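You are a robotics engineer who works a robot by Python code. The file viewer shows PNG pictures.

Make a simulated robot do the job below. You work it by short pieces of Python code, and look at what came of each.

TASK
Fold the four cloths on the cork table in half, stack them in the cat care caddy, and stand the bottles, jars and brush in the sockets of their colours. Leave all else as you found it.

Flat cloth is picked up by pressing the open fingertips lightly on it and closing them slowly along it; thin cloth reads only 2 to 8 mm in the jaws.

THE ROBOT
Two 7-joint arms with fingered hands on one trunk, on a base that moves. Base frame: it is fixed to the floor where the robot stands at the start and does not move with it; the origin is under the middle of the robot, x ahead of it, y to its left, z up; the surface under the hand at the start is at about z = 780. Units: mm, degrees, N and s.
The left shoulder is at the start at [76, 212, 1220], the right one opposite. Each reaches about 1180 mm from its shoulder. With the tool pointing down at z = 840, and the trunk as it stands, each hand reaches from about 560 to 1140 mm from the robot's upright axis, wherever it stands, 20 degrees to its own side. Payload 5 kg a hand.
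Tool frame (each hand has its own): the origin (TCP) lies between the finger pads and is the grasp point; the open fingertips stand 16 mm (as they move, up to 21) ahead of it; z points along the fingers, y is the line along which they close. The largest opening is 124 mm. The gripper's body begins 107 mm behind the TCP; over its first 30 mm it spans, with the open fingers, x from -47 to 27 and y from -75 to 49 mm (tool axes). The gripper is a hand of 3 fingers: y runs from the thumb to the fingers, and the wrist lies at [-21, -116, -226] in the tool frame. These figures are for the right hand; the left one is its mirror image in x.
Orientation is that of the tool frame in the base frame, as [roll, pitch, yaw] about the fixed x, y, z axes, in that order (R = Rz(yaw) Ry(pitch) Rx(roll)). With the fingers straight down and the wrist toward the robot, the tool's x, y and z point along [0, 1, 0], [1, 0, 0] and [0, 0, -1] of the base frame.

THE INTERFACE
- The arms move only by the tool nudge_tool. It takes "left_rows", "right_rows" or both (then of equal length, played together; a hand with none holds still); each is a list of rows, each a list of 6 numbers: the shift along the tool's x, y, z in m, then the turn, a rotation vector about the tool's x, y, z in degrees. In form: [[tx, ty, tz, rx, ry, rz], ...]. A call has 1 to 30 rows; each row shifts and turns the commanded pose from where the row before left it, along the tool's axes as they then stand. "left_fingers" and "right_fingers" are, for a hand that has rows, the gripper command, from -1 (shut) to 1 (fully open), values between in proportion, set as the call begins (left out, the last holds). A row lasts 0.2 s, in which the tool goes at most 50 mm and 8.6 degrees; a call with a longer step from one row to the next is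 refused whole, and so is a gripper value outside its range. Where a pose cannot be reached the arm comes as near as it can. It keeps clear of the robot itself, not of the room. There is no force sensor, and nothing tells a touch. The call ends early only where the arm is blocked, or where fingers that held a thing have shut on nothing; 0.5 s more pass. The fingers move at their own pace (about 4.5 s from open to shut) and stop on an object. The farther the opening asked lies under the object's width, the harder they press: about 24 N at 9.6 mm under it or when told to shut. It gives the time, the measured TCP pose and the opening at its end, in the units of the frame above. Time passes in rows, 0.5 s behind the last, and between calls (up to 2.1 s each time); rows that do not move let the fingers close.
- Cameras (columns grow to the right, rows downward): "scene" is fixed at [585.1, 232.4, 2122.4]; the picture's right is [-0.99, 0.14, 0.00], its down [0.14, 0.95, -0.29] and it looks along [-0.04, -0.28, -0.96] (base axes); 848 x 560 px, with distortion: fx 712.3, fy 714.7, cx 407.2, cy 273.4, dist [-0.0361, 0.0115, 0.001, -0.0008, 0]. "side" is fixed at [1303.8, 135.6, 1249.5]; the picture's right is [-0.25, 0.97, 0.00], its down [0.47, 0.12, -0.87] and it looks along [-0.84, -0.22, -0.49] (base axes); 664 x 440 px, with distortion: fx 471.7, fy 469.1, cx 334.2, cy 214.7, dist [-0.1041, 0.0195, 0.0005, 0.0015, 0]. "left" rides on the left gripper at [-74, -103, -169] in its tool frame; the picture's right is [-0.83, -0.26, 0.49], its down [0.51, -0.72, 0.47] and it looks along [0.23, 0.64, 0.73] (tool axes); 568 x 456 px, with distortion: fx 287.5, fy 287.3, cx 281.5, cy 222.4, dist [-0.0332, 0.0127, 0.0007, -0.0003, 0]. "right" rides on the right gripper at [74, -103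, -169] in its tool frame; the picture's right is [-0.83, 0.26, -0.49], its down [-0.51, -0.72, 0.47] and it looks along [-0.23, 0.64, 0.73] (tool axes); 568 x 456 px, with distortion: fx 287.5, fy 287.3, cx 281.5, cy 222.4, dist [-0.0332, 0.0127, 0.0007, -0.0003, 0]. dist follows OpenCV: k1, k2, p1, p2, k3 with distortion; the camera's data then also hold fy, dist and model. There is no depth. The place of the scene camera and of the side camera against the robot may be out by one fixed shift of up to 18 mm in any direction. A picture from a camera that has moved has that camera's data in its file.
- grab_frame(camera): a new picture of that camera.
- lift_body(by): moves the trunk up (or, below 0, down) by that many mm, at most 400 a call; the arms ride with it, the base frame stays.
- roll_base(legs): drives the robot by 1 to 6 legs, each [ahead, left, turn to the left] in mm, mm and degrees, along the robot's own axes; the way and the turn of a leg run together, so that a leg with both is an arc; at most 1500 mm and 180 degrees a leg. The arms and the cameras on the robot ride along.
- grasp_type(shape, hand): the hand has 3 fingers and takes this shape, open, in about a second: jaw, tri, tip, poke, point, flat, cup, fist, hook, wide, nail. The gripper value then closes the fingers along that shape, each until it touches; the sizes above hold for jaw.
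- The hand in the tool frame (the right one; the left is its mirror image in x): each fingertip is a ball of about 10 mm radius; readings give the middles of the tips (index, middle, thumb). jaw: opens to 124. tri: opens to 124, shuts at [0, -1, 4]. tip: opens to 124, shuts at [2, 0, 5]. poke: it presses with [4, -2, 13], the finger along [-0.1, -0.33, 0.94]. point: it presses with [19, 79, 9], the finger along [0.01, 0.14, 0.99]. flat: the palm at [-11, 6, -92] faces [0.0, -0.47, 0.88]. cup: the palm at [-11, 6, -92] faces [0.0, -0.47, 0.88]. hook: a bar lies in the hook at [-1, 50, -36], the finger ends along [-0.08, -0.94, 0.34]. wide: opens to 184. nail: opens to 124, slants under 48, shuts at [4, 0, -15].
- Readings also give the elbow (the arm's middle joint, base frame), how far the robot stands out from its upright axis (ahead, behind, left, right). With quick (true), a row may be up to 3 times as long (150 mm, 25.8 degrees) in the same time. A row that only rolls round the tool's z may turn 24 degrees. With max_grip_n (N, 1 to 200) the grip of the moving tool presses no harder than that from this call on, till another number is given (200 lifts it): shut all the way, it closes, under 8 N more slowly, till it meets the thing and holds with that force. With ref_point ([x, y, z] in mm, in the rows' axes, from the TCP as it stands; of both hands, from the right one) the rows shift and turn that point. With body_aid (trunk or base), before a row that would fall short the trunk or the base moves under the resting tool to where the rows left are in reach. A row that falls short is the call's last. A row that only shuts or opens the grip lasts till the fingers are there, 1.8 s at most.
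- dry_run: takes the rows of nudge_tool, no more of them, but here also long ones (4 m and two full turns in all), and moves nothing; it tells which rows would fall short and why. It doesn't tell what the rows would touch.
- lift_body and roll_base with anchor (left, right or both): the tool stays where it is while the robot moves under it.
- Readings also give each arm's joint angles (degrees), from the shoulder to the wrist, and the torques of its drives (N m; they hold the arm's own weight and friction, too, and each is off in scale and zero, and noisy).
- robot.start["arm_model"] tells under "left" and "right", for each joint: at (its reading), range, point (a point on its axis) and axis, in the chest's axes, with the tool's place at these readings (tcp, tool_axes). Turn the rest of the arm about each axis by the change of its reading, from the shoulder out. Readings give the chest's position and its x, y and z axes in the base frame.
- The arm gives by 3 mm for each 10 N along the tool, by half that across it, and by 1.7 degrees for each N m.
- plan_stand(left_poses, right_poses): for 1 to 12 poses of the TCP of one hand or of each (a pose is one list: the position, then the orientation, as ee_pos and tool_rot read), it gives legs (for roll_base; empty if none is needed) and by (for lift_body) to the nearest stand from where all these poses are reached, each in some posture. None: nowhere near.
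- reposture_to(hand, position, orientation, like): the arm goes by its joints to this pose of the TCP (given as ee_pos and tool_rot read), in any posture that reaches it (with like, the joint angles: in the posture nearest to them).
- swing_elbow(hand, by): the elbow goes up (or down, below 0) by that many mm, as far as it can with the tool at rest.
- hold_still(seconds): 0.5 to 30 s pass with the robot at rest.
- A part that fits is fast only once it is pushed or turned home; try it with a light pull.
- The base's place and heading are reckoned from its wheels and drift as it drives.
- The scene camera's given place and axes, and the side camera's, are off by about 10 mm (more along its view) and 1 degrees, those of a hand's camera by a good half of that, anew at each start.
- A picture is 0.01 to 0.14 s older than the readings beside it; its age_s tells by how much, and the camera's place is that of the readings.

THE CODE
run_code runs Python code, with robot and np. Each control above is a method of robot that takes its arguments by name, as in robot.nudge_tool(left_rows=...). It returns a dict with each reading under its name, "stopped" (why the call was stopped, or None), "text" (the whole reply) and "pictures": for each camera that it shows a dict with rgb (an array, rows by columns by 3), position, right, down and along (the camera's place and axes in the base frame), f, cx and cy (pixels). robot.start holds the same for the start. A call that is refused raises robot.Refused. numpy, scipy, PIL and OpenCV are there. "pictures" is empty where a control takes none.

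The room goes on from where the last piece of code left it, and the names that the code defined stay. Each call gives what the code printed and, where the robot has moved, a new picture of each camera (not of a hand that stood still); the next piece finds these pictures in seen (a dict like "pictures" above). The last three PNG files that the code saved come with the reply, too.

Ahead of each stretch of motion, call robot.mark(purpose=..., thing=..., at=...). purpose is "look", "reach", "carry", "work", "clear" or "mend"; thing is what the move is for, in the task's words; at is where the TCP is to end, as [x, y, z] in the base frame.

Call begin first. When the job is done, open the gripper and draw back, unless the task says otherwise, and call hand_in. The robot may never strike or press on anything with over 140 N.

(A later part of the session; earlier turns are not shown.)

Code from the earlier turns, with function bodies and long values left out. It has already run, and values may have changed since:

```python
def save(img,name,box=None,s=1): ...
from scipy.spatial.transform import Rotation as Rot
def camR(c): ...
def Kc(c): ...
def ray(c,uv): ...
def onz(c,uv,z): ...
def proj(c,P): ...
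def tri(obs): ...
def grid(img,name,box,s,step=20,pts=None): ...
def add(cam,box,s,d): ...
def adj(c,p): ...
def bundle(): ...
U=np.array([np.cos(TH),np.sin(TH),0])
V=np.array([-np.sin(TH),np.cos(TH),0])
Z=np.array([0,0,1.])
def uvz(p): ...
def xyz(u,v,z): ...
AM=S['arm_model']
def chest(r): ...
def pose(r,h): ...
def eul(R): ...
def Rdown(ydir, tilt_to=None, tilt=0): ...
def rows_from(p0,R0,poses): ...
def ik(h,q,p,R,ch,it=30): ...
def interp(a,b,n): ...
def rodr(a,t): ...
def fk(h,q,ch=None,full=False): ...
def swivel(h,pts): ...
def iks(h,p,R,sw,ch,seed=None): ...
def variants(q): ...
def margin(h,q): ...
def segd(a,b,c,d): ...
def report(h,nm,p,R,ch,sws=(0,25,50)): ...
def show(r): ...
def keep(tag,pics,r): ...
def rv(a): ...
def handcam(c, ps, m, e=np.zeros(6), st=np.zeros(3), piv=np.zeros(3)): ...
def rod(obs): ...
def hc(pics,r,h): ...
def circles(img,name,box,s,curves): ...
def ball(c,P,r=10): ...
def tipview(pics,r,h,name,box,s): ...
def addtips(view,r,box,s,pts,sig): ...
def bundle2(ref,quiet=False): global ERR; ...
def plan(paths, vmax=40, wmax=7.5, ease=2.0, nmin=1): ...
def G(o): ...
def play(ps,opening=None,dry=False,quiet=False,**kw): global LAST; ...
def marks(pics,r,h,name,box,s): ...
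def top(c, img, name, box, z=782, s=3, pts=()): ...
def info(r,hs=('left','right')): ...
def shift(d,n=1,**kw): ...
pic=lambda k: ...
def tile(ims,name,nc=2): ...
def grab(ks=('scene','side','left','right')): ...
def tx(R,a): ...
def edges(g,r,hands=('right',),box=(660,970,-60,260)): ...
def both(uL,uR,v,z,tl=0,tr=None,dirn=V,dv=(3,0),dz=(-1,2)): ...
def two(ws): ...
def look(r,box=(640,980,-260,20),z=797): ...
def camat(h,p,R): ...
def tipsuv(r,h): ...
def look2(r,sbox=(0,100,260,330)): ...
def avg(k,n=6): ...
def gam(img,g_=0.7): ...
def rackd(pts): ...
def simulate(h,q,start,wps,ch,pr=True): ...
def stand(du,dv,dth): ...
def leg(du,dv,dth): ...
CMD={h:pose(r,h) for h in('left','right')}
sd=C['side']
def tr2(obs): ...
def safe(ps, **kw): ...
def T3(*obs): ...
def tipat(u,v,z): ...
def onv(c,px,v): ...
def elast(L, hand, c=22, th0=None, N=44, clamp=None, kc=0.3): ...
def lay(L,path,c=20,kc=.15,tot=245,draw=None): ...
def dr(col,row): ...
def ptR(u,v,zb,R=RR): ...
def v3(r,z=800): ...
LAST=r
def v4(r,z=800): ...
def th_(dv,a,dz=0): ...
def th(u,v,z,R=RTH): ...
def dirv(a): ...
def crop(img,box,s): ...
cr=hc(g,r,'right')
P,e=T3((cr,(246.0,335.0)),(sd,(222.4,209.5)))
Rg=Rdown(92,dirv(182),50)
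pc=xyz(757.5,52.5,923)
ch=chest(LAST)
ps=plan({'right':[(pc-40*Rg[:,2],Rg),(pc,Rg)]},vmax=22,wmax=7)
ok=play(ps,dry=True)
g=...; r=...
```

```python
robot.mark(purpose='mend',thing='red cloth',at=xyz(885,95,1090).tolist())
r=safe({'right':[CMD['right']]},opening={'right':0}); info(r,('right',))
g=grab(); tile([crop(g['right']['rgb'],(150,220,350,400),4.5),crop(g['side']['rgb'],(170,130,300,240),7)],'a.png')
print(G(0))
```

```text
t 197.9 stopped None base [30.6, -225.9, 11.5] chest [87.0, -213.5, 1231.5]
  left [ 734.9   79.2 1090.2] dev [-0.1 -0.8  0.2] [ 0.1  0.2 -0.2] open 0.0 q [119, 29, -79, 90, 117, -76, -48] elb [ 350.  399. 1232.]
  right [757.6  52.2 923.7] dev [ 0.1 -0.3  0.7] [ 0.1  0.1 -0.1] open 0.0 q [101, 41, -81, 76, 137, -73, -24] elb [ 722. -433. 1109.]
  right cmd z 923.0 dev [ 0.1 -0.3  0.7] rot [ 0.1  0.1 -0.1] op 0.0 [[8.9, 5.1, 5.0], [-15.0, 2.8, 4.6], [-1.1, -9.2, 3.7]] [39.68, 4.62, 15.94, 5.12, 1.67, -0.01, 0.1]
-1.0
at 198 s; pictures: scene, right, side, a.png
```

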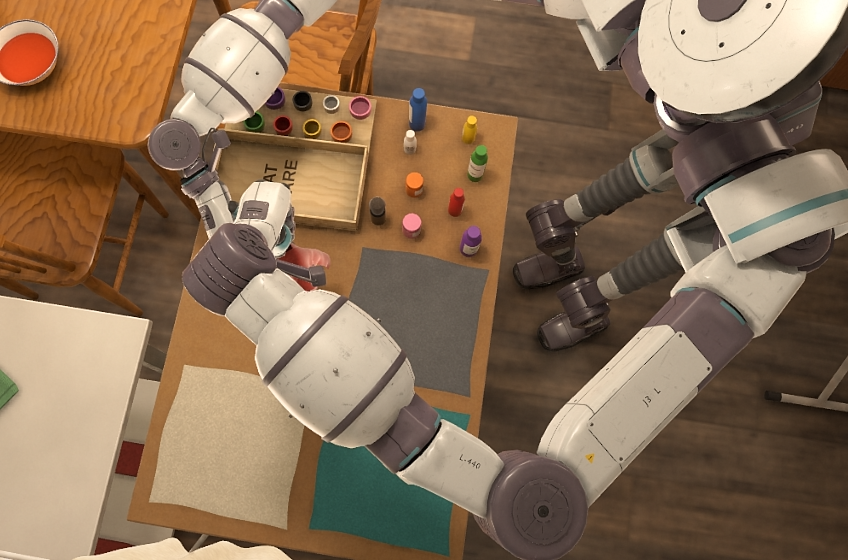

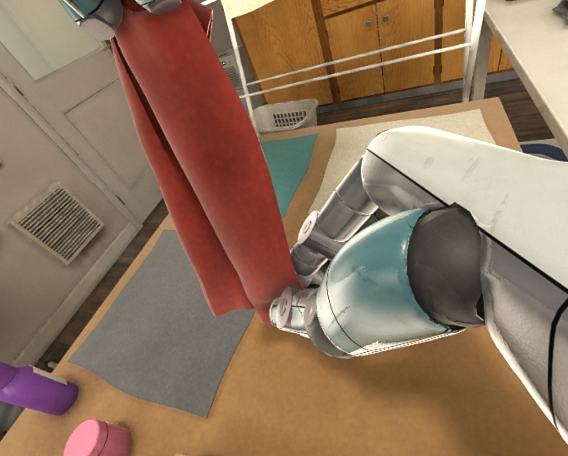

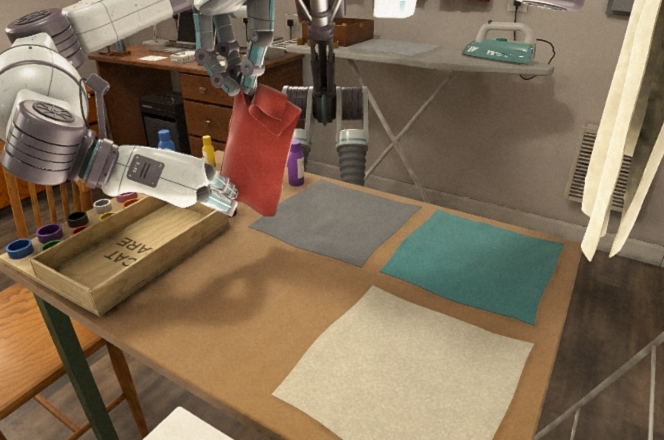

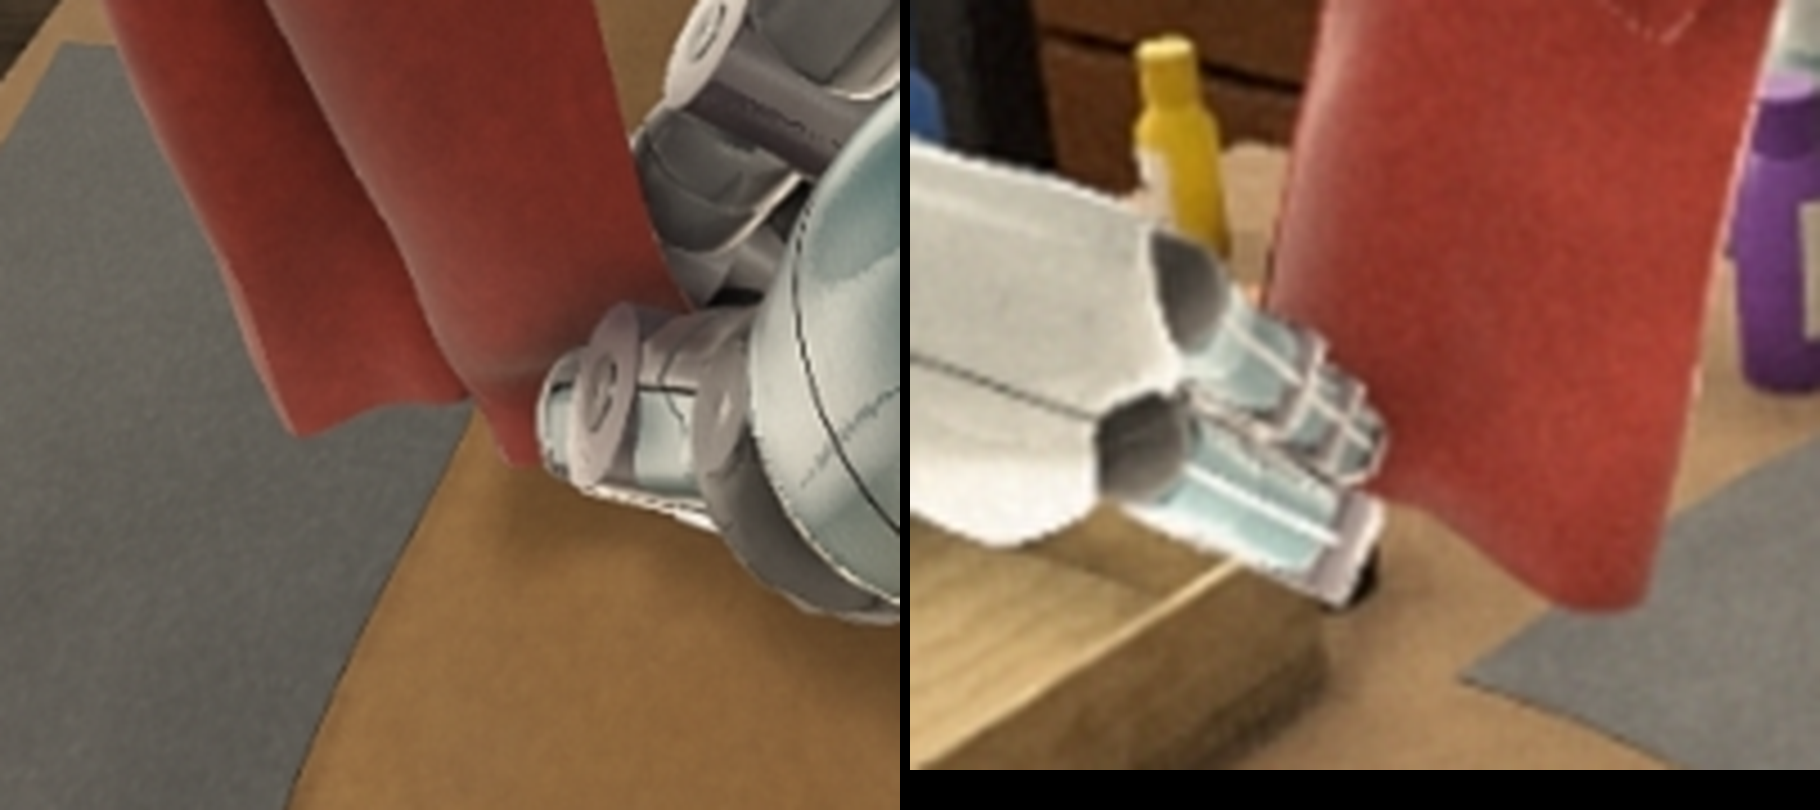

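```python
Lw=[xyz(731,83,1090),xyz(726,86,1090),xyz(720,90,1090)]
def arc(Lp,a,rad=166,dv=0): 
    p=uvz(Lp); return xyz(p[0]+rad*np.sin(np.radians(a)),p[1]+dv,p[2]-rad*np.cos(np.radians(a)))
ps=plan({'left':[(Lw[0],Rdown(-80)),(Lw[1],Rdown(-82)),(Lw[2],Rdown(-85))],
 'right':[(arc(Lw[0],35,165,-18),Rdown(90,-U,40)),(arc(Lw[1],63,167,-8),Rdown(90,-U,24)),(arc(Lw[2],90,168),Rdown(90,-U,10))]},vmax=38)
if play(ps,dry=True):
    r=safe(ps); info(r)
    g=grab(); tile([crop(g['right']['rgb'],(0,0,568,456),1.6),crop(g['side']['rgb'],(80,40,360,300),3.5)],'a.png')
```

```text
dry 9 every row is in reach
t 200.7 stopped None base [30.6, -225.9, 11.5] chest [87.1, -213.7, 1232.2]
  left [ 721.7   89.1 1090.7] dev [ 1.7 -0.9  0.7] [-0.3  0.3 -0.1] open 0.0 q [119, 30, -79, 90, 120, -78, -54] elb [ 343.  403. 1230.]
  right [ 887.7   90.1 1090.6] dev [-0.3  0.1  0.6] [ 0.  -0.1 -0.2] open 0.0 q [121, 39, -84, 77, 114, -68, -24] elb [ 738. -410. 1245.]
  left cmd z 1090.0 dev [ 1.7 -0.9  0.7] rot [-0.3  0.3 -0.1] op 0.0 [[-10.2, 3.6, 5.1], [16.8, 3.0, 5.0], [2.4, -11.7, 4.2]] [27.37, -6.33, 21.05, -0.17, 1.57, -0.64, 0.88]
  right cmd z 1090.0 dev [-0.3  0.1  0.6] rot [ 0.  -0.1 -0.2] op 0.0 [[7.5, 4.9, 5.1], [-14.5, 1.7, 3.7], [-2.5, -9.3, 3.9]] [43.96, 2.03, 17.56, -0.55, -0.03, 1.45, -0.08]
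at 202 s; pictures: scene, right, left, side, a.png
```

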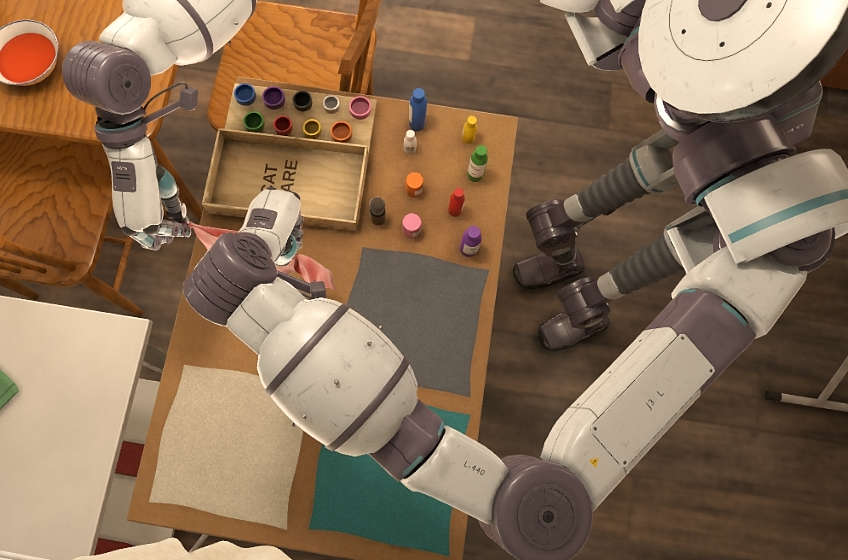

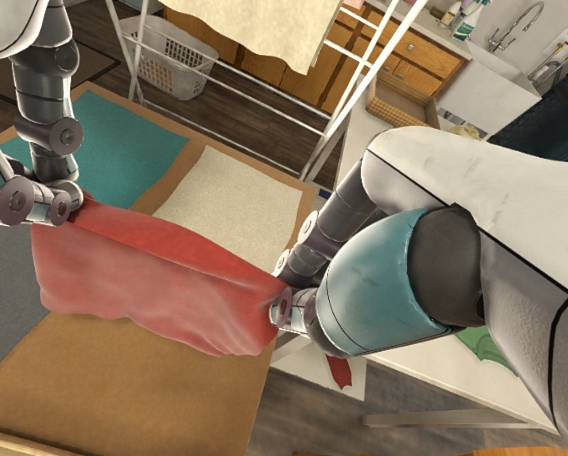

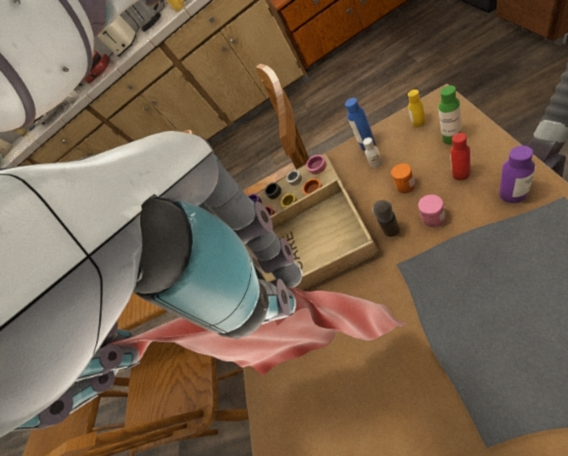

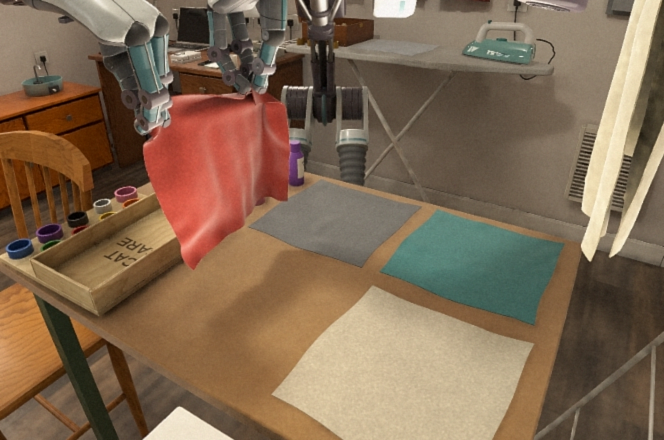

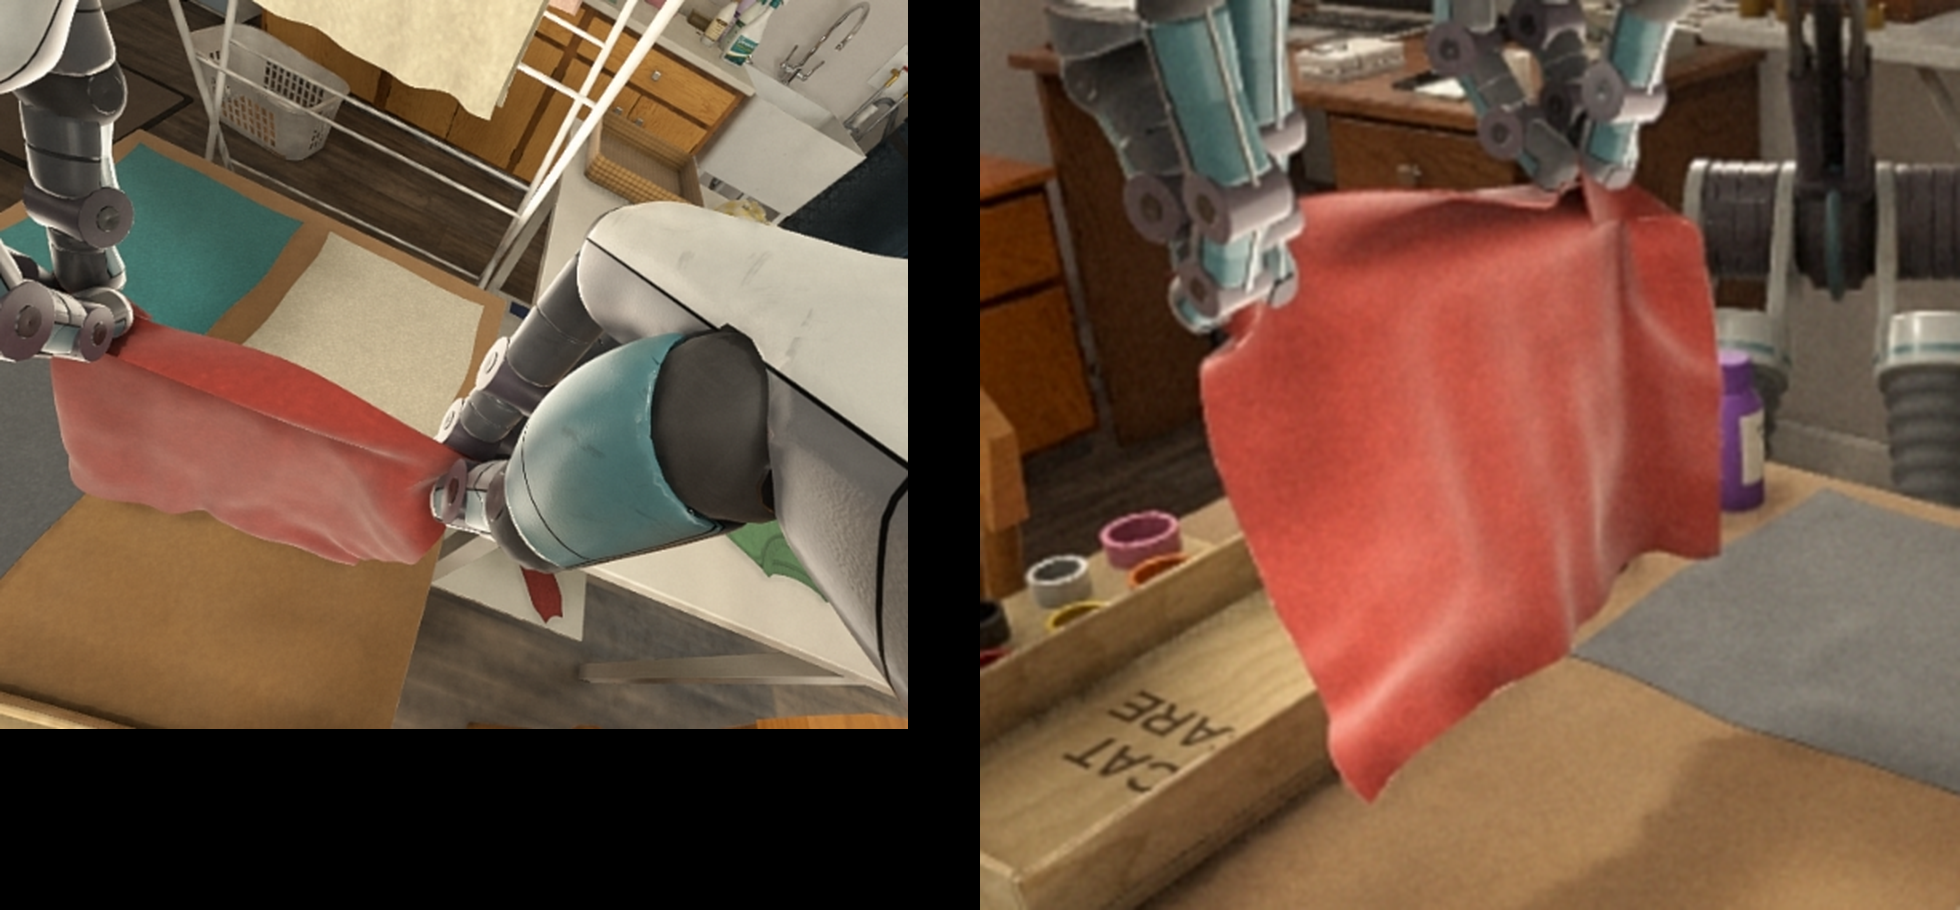

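```python
g={k:avg(k,5) for k in ('scene','side','left','right')}
cr=hc(g,r,'right'); cl=hc(g,r,'left')
tile([crop(g['right']['rgb'],(0,160,320,400),3),crop(gam(g['left']['rgb']),(110,230,430,420),3),crop(g['side']['rgb'],(130,70,310,280),3.4),crop(g['scene']['rgb'],(160,190,360,320),4.8)],'a.png')
save(g['side']['rgb'],'b.png',(140,70,310,190),10)
```

```text
at 204 s; pictures: a.png, b.png
```

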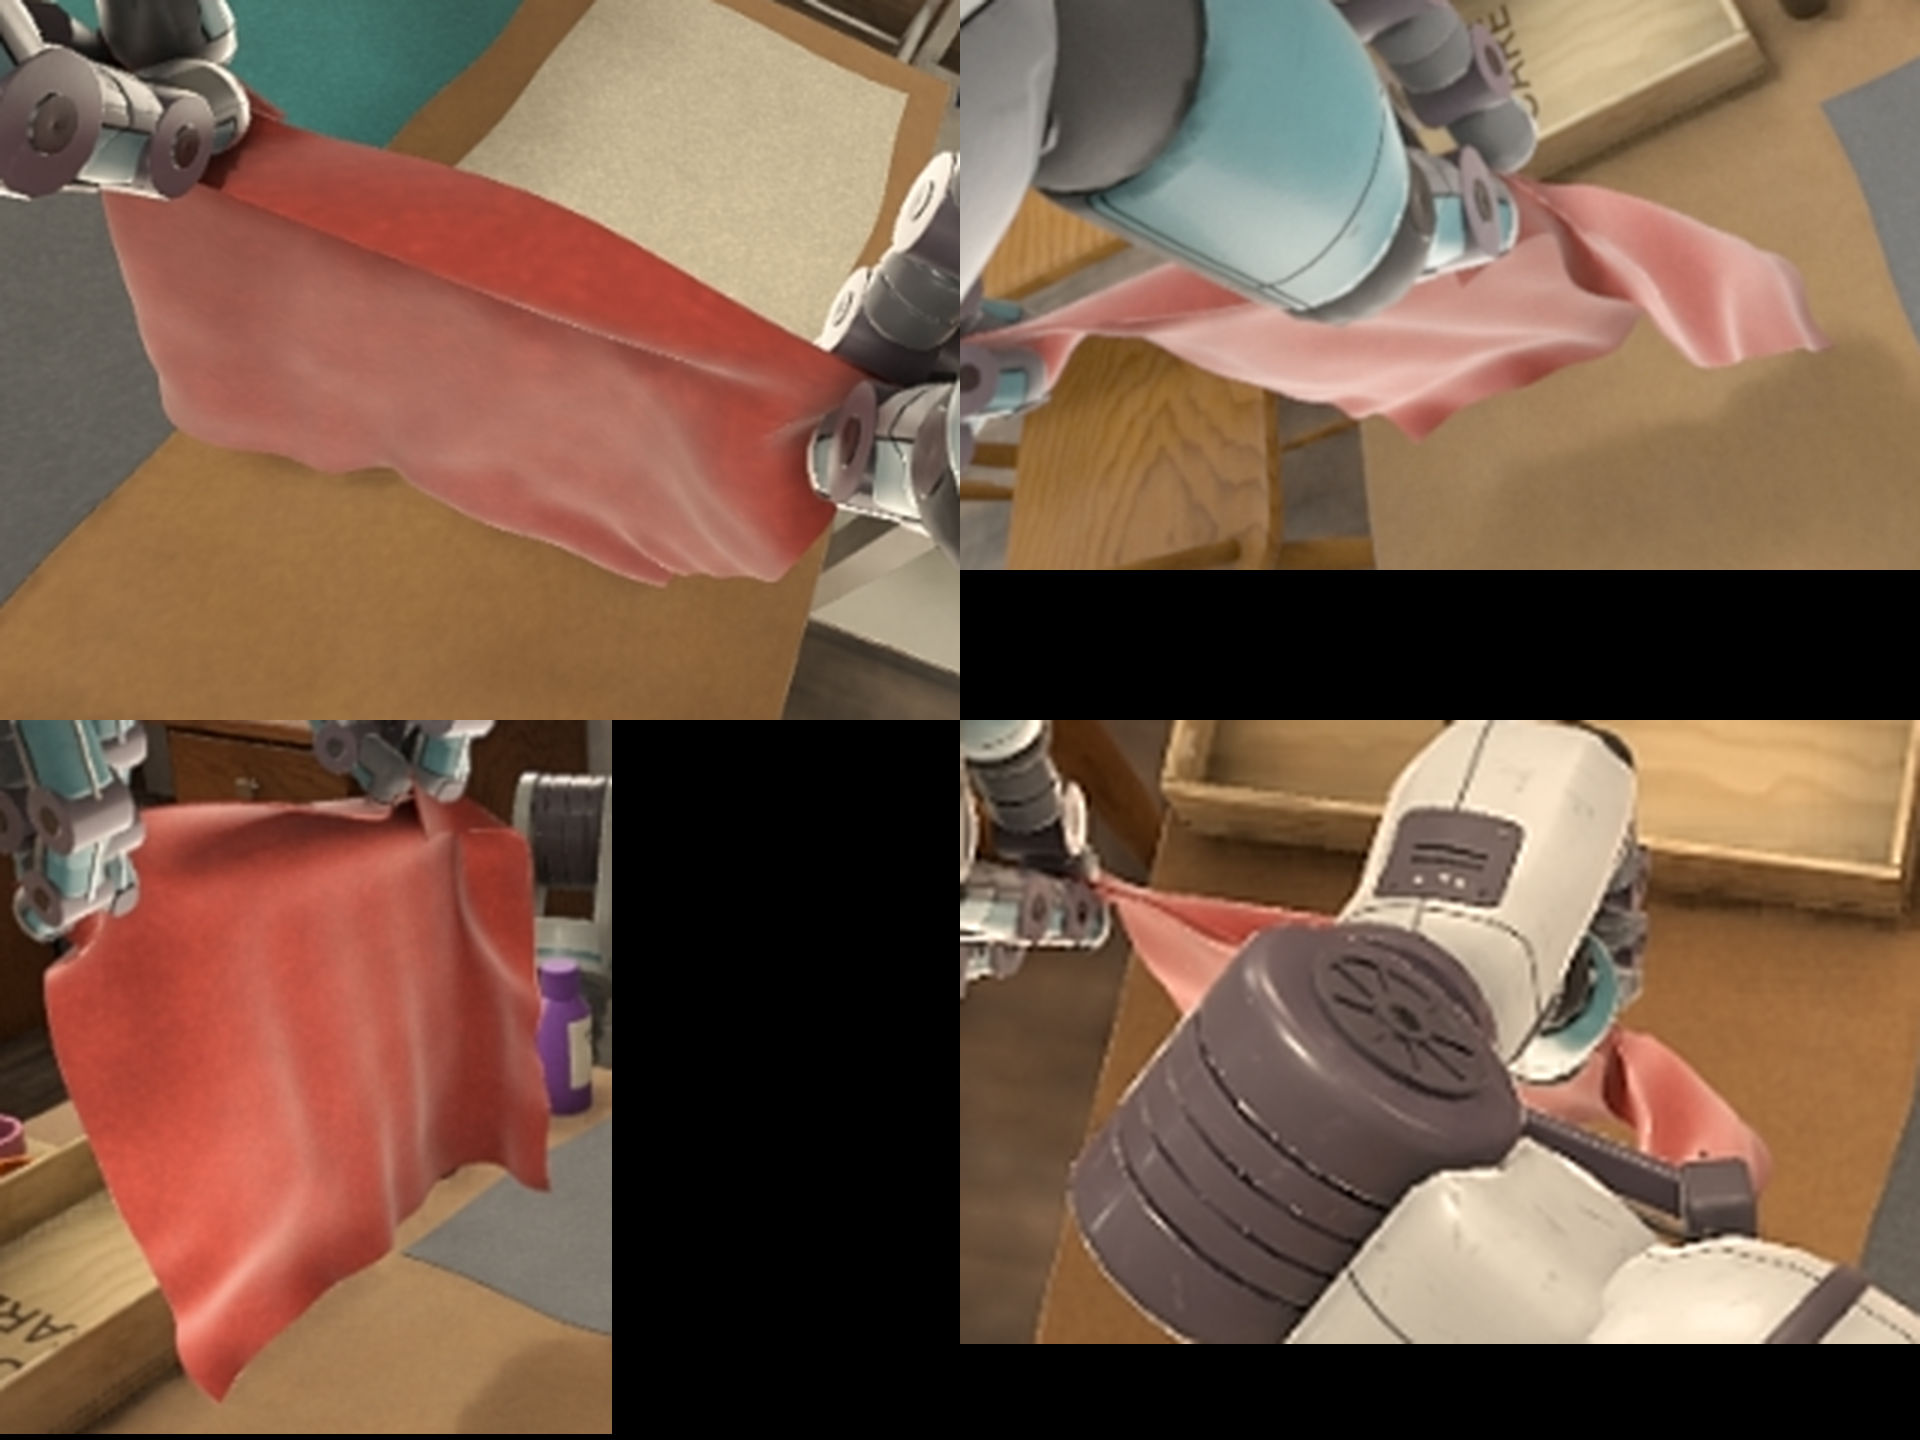

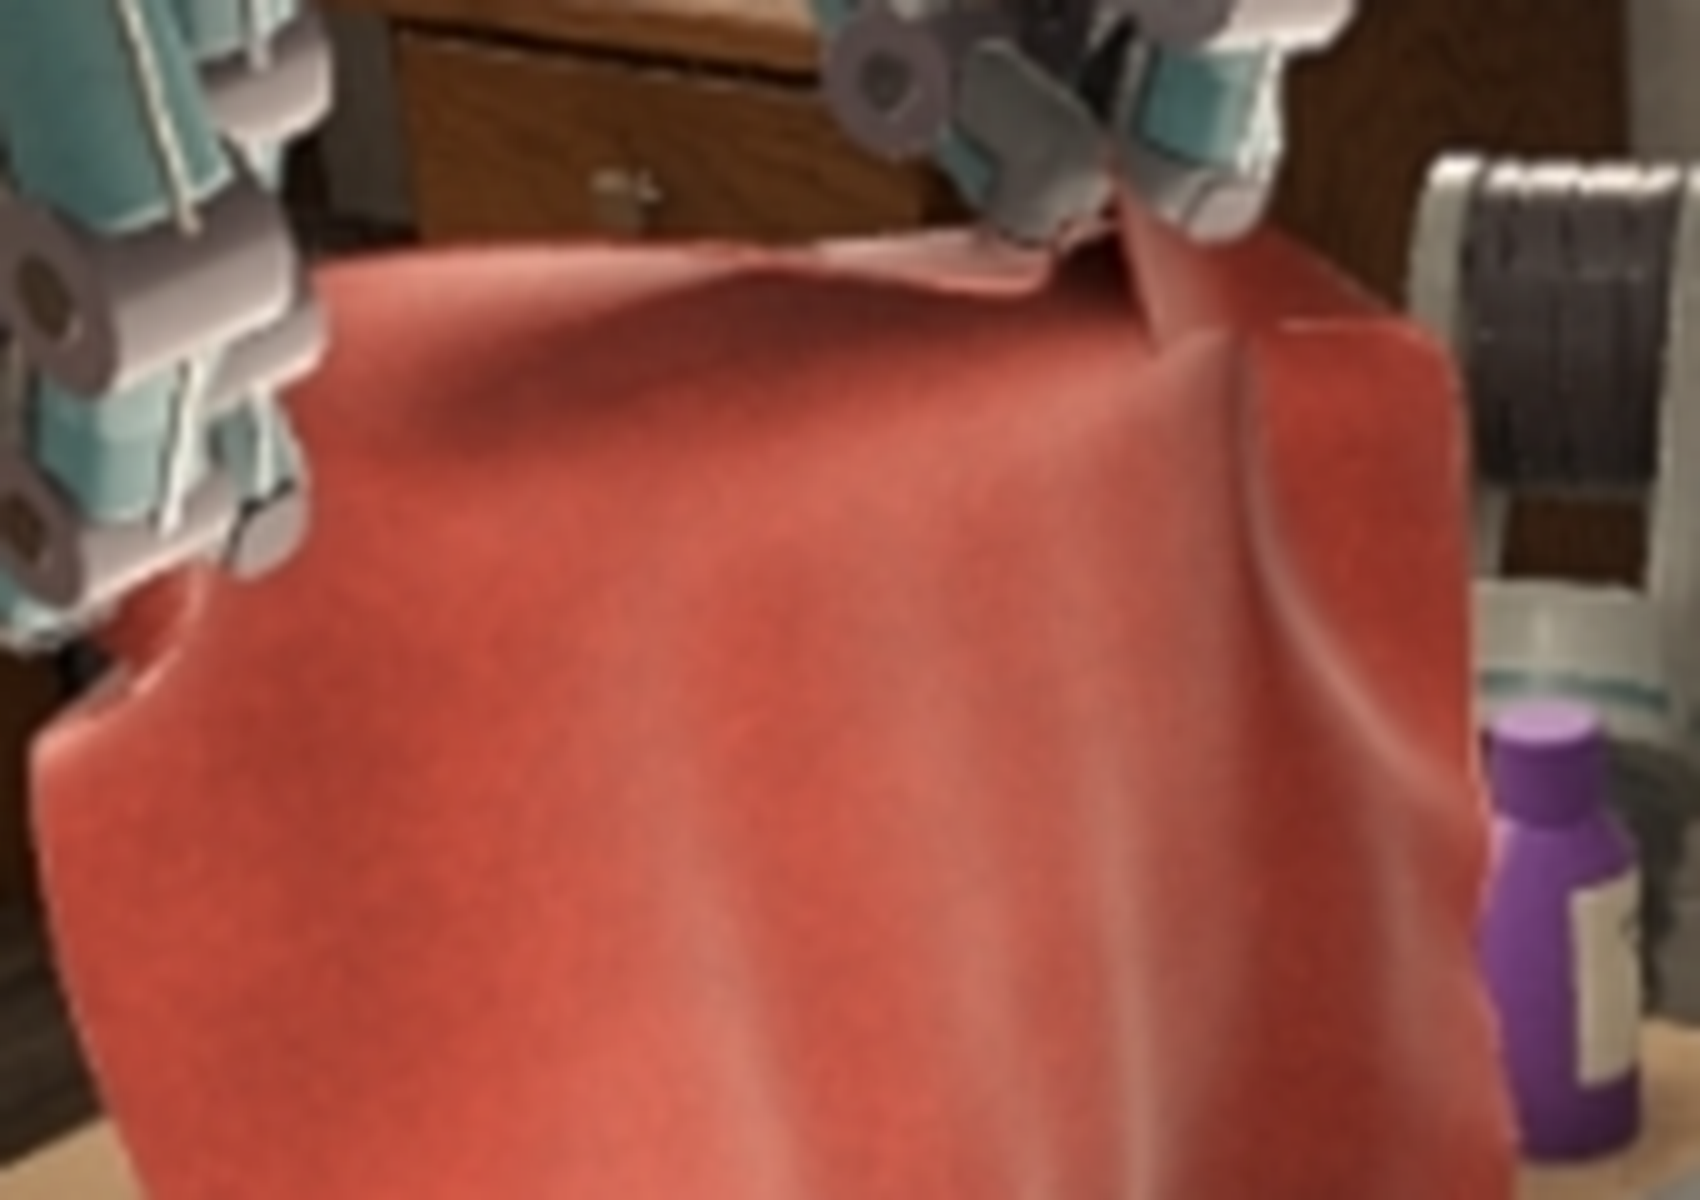

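```python
print(T3((sd,(195.0,269)),(cl,(263.6,376.2))),T3((sd,(290.8,207.8)),(cl,(400.2,345.5))))
ch=chest(LAST)
Lw=[('a',(xyz(748,10,1035),Rdown(-35))),('b',(xyz(750,20,990),Rdown(-15))),('c',(xyz(750,110,890),Rdown(0))),('d',(xyz(750,200,800),Rdown(0)))]
simulate('left',np.array(LAST['left_joint angles']),CMD['left'],Lw,ch)
Rw=[('a',(xyz(913,10,1055),Rdown(90,-U,8))),('b',(xyz(914,20,1010),Rdown(90,-U,6))),('c',(xyz(914,120,900),Rdown(90,-V,5))),('d',(xyz(914,215,812),Rdown(90,-V,12)))]
simulate('right',np.array(LAST['right_joint angles']),CMD['right'],Rw,ch)
print(AM['right']['range'])
```

```text
(array([873.7,  94.4, 870.1]), [0.2, 0.2]) (array([680.9, 113.9, 878.8]), [0.1, 0.1])
left a [125.  29. -93. 106.  85. -53.  17.] err 0.0 elbow [ 345.  400. 1268.] rack 138
left b [124.  29. -97. 110.  67. -56.  47.] err 0.0 elbow [ 348.  398. 1258.] rack 139
left c [ 116.   34. -101.  109.   53.  -56.   59.] err 0.0 elbow [ 312.  424. 1201.] rack 143
left d [ 111.   39. -104.  101.   50.  -46.   52.] err 0.0 elbow [ 274.  441. 1162.] rack 153
right a [118.  47. -84.  81. 113. -67. -29.] err 0.0 elbow [ 727. -476. 1227.] rack 528
right b [116.  47. -85.  82. 111. -63. -30.] err 0.0 elbow [ 727. -473. 1210.] rack 608
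right c [113.  34. -91.  74. 100. -55. -27.] err 0.0 elbow [ 739. -371. 1179.] rack 494
right d [109.  17. -94.  52.  99. -57. -30.] err 0.0 elbow [ 717. -227. 1142.] rack 372
[[-66.0, 170.0], [-23.0, 147.0], [-147.0, 147.0], [2.0, 144.0], [-164.0, 164.0], [-115.0, 115.0], [-172.0, 172.0]]
at 204 s; pictures: none, as the robot has not moved
```

```python
robot.mark(purpose='mend',thing='red cloth',at=xyz(750,-12,1012).tolist())
ps=plan({'left':[(xyz(737,45,1045),Rdown(-45)),(xyz(751,-12,1012),Rdown(-5))],'right':[(xyz(902,45,1048),Rdown(90,-U,9)),(xyz(915,-12,1018),Rdown(90,-U,8))]},vmax=25,wmax=7.5)
if play(ps,dry=True):
    r=safe(ps); info(r)
    g=grab(); tile([crop(g['right']['rgb'],(0,130,340,420),2.8),crop(gam(g['left']['rgb']),(150,130,490,420),2.8),crop(g['side']['rgb'],(60,90,280,290),4.2),crop(g['scene']['rgb'],(160,130,400,320),4)],'a.png')
```

```text
dry 13 every row is in reach
t 207.0 stopped None base [30.6, -225.8, 11.5] chest [87.1, -213.5, 1231.9]
  left [ 751.8  -12.9 1013.7] dev [ 0.8 -0.9  1.7] [-0.2  0.1  0.1] open 0.0 q [126, 24, -96, 112, 63, -64, 62] elb [ 376.  373. 1276.]
  right [ 914.1  -11.8 1018.6] dev [-0.9  0.2  0.6] [-0.1 -0.1 -0.1] open 0.0 q [116, 49, -84, 82, 113, -65, -32] elb [ 720. -496. 1211.]
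  left cmd z 1012.0 dev [ 0.8 -0.9  1.7] rot [-0.2  0.1  0.1] op 0.0 [[-10.2, 3.6, 5.1], [16.7, 4.4, 5.6], [2.6, -11.1, 3.4]] [24.5, -4.93, 20.42, -3.71, -0.24, -0.03, 0.68]
  right cmd z 1018.0 dev [-0.9  0.2  0.6] rot [-0.1 -0.1 -0.1] op 0.0 [[7.5, 4.9, 5.1], [-14.5, 1.7, 3.7], [-2.5, -9.3, 3.9]] [39.49, 2.84, 17.75, 0.19, 0.07, 1.17, -0.01]
at 208 s; pictures: scene, right, left, side, a.png
```

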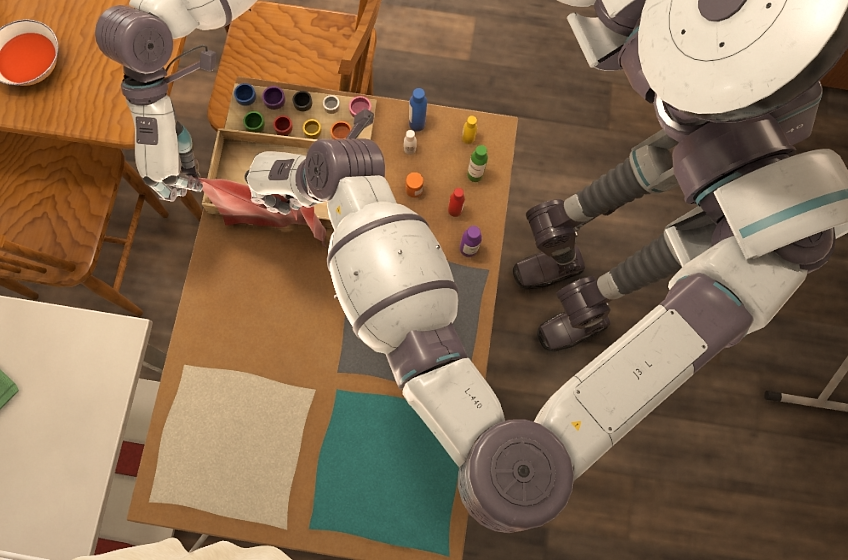

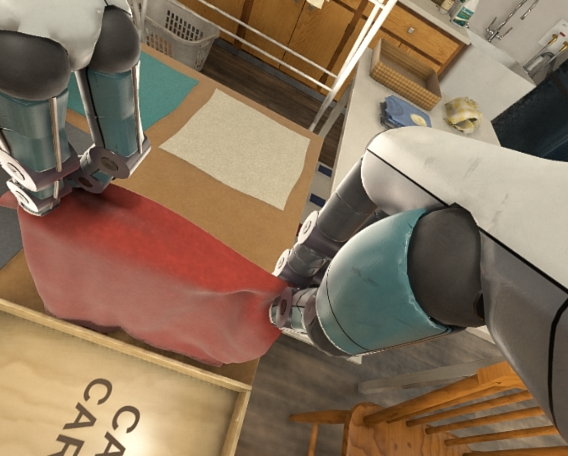

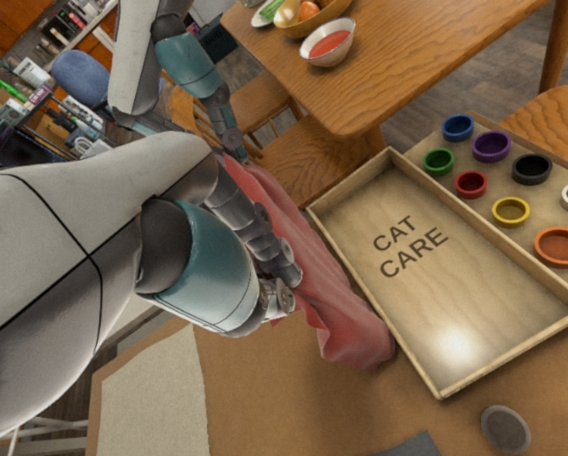

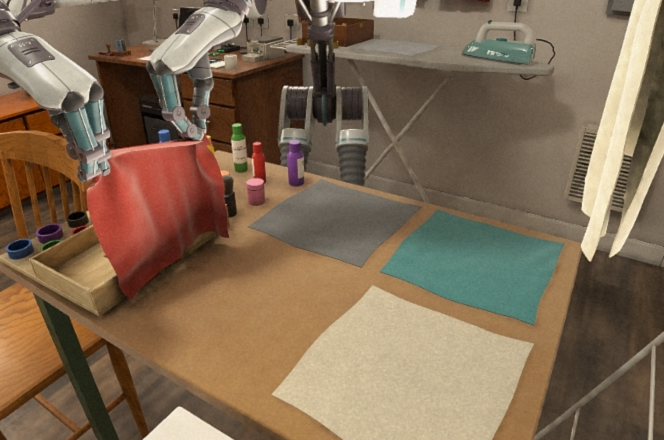

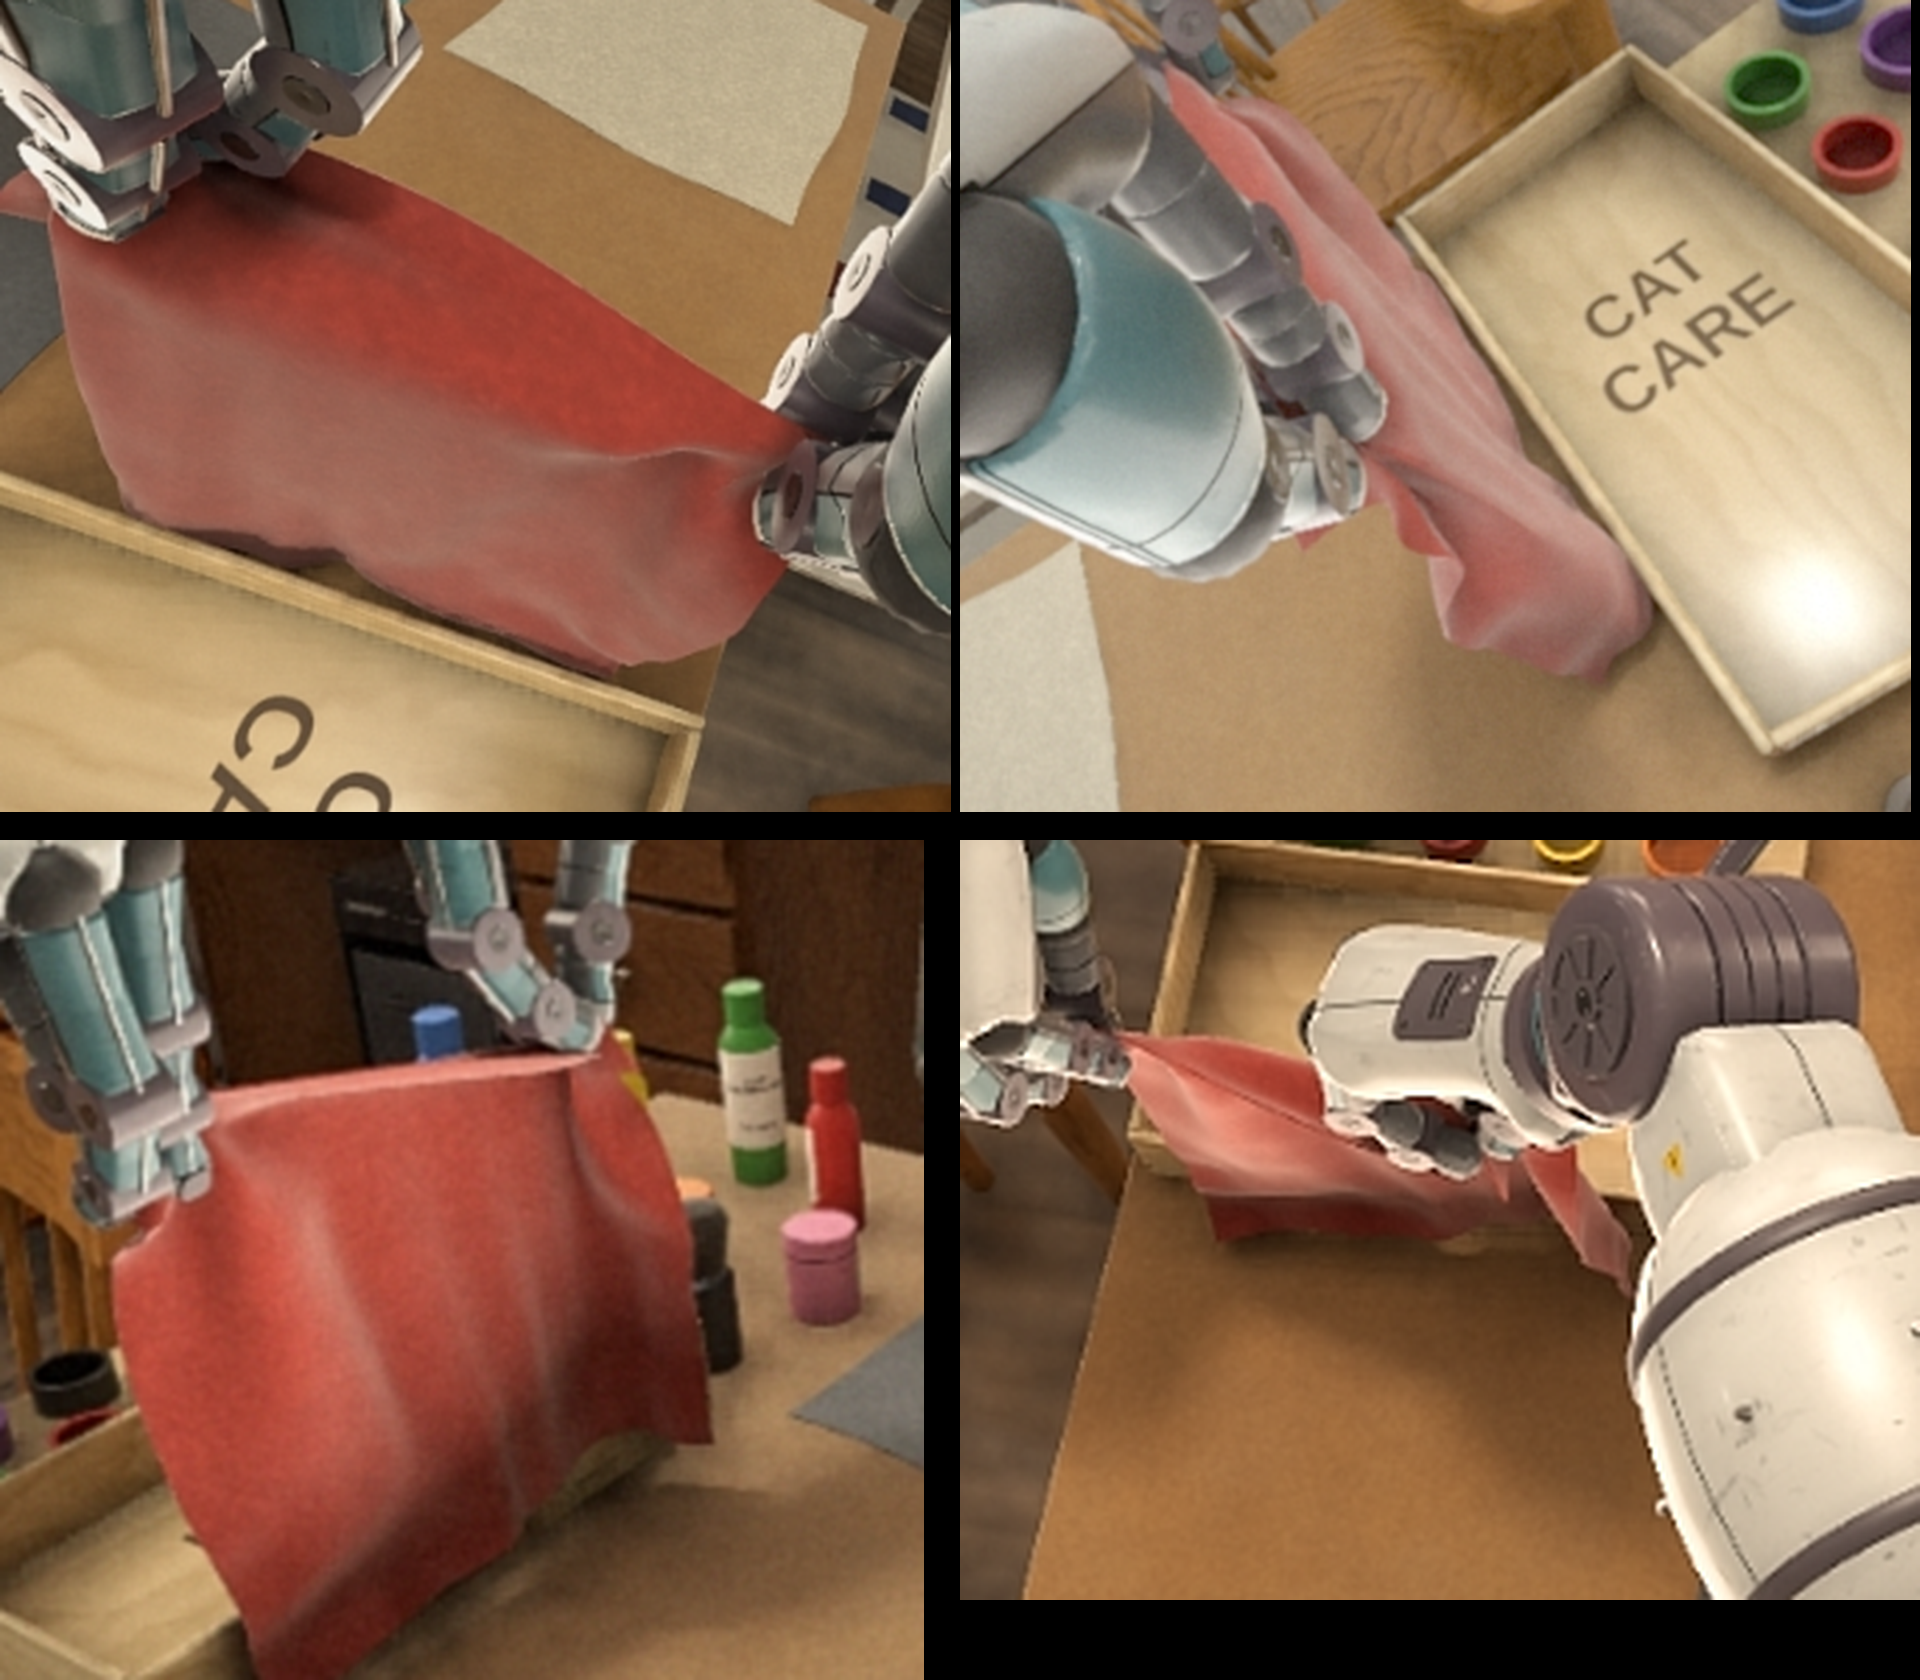

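```python
robot.mark(purpose='mend',thing='red cloth',at=xyz(751,202,803).tolist())
Lp=[(-2,993),(57,950),(122,895),(180,830),(202,803)]; Rp=[(0,999),(62,958),(128,904),(189,838),(212,811)]
ps=plan({'left':[(xyz(751,v,z),Rdown(a)) for (v,z),a in zip(Lp,(-4,-2,0,0,0))],
 'right':[(xyz(915,v,z),Rot.from_rotvec(np.cross(-Z,-V)*np.radians(t)).as_matrix()@Rdown(90,-U,8)) for (v,z),t in zip(Rp,(0,3,8,12,14))]},vmax=22)
if play(ps,dry=True):
    r=safe(ps); info(r)
    g=grab(); tile([crop(g['right']['rgb'],(0,130,340,420),2.8),crop(gam(g['left']['rgb']),(150,130,490,420),2.8)],'a.png'); edges(g,r,('right','left'))
```

```text
dry 16 every row is in reach
t 211.5 stopped None base [30.6, -225.9, 11.5] chest [87.0, -213.7, 1231.2]
  left [752.5 200.7 805.1] dev [ 1.5 -1.3  2.1] [-0.1 -0.1  0.1] open 0.0 q [112, 39, -105, 101, 51, -45, 52] elb [ 276.  441. 1169.]
  right [914.4 211.9 812.1] dev [-0.6 -0.1  1.1] [-0.4 -0.1  0.2] open 0.0 q [108, 13, -92, 42, 106, -64, -34] elb [ 706. -197. 1135.]
  left cmd z 803.0 dev [ 1.5 -1.3  2.1] rot [-0.1 -0.1  0.1] op 0.0 [[-10.2, 3.6, 5.1], [17.9, 3.3, 4.8], [3.3, -9.7, 3.9]] [23.58, -3.81, 19.93, 1.12, -0.17, 0.08, 0.84]
  right cmd z 811.0 dev [-0.6 -0.1  1.1] rot [-0.4 -0.1  0.2] op 0.0 [[6.7, 5.2, 5.7], [-14.5, 1.7, 3.7], [-2.5, -9.3, 3.9]] [50.83, 1.79, 10.96, 1.42, 0.03, 0.88, 0.04]
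at 212 s; pictures: scene, right, left, side, a.png, b.png
```

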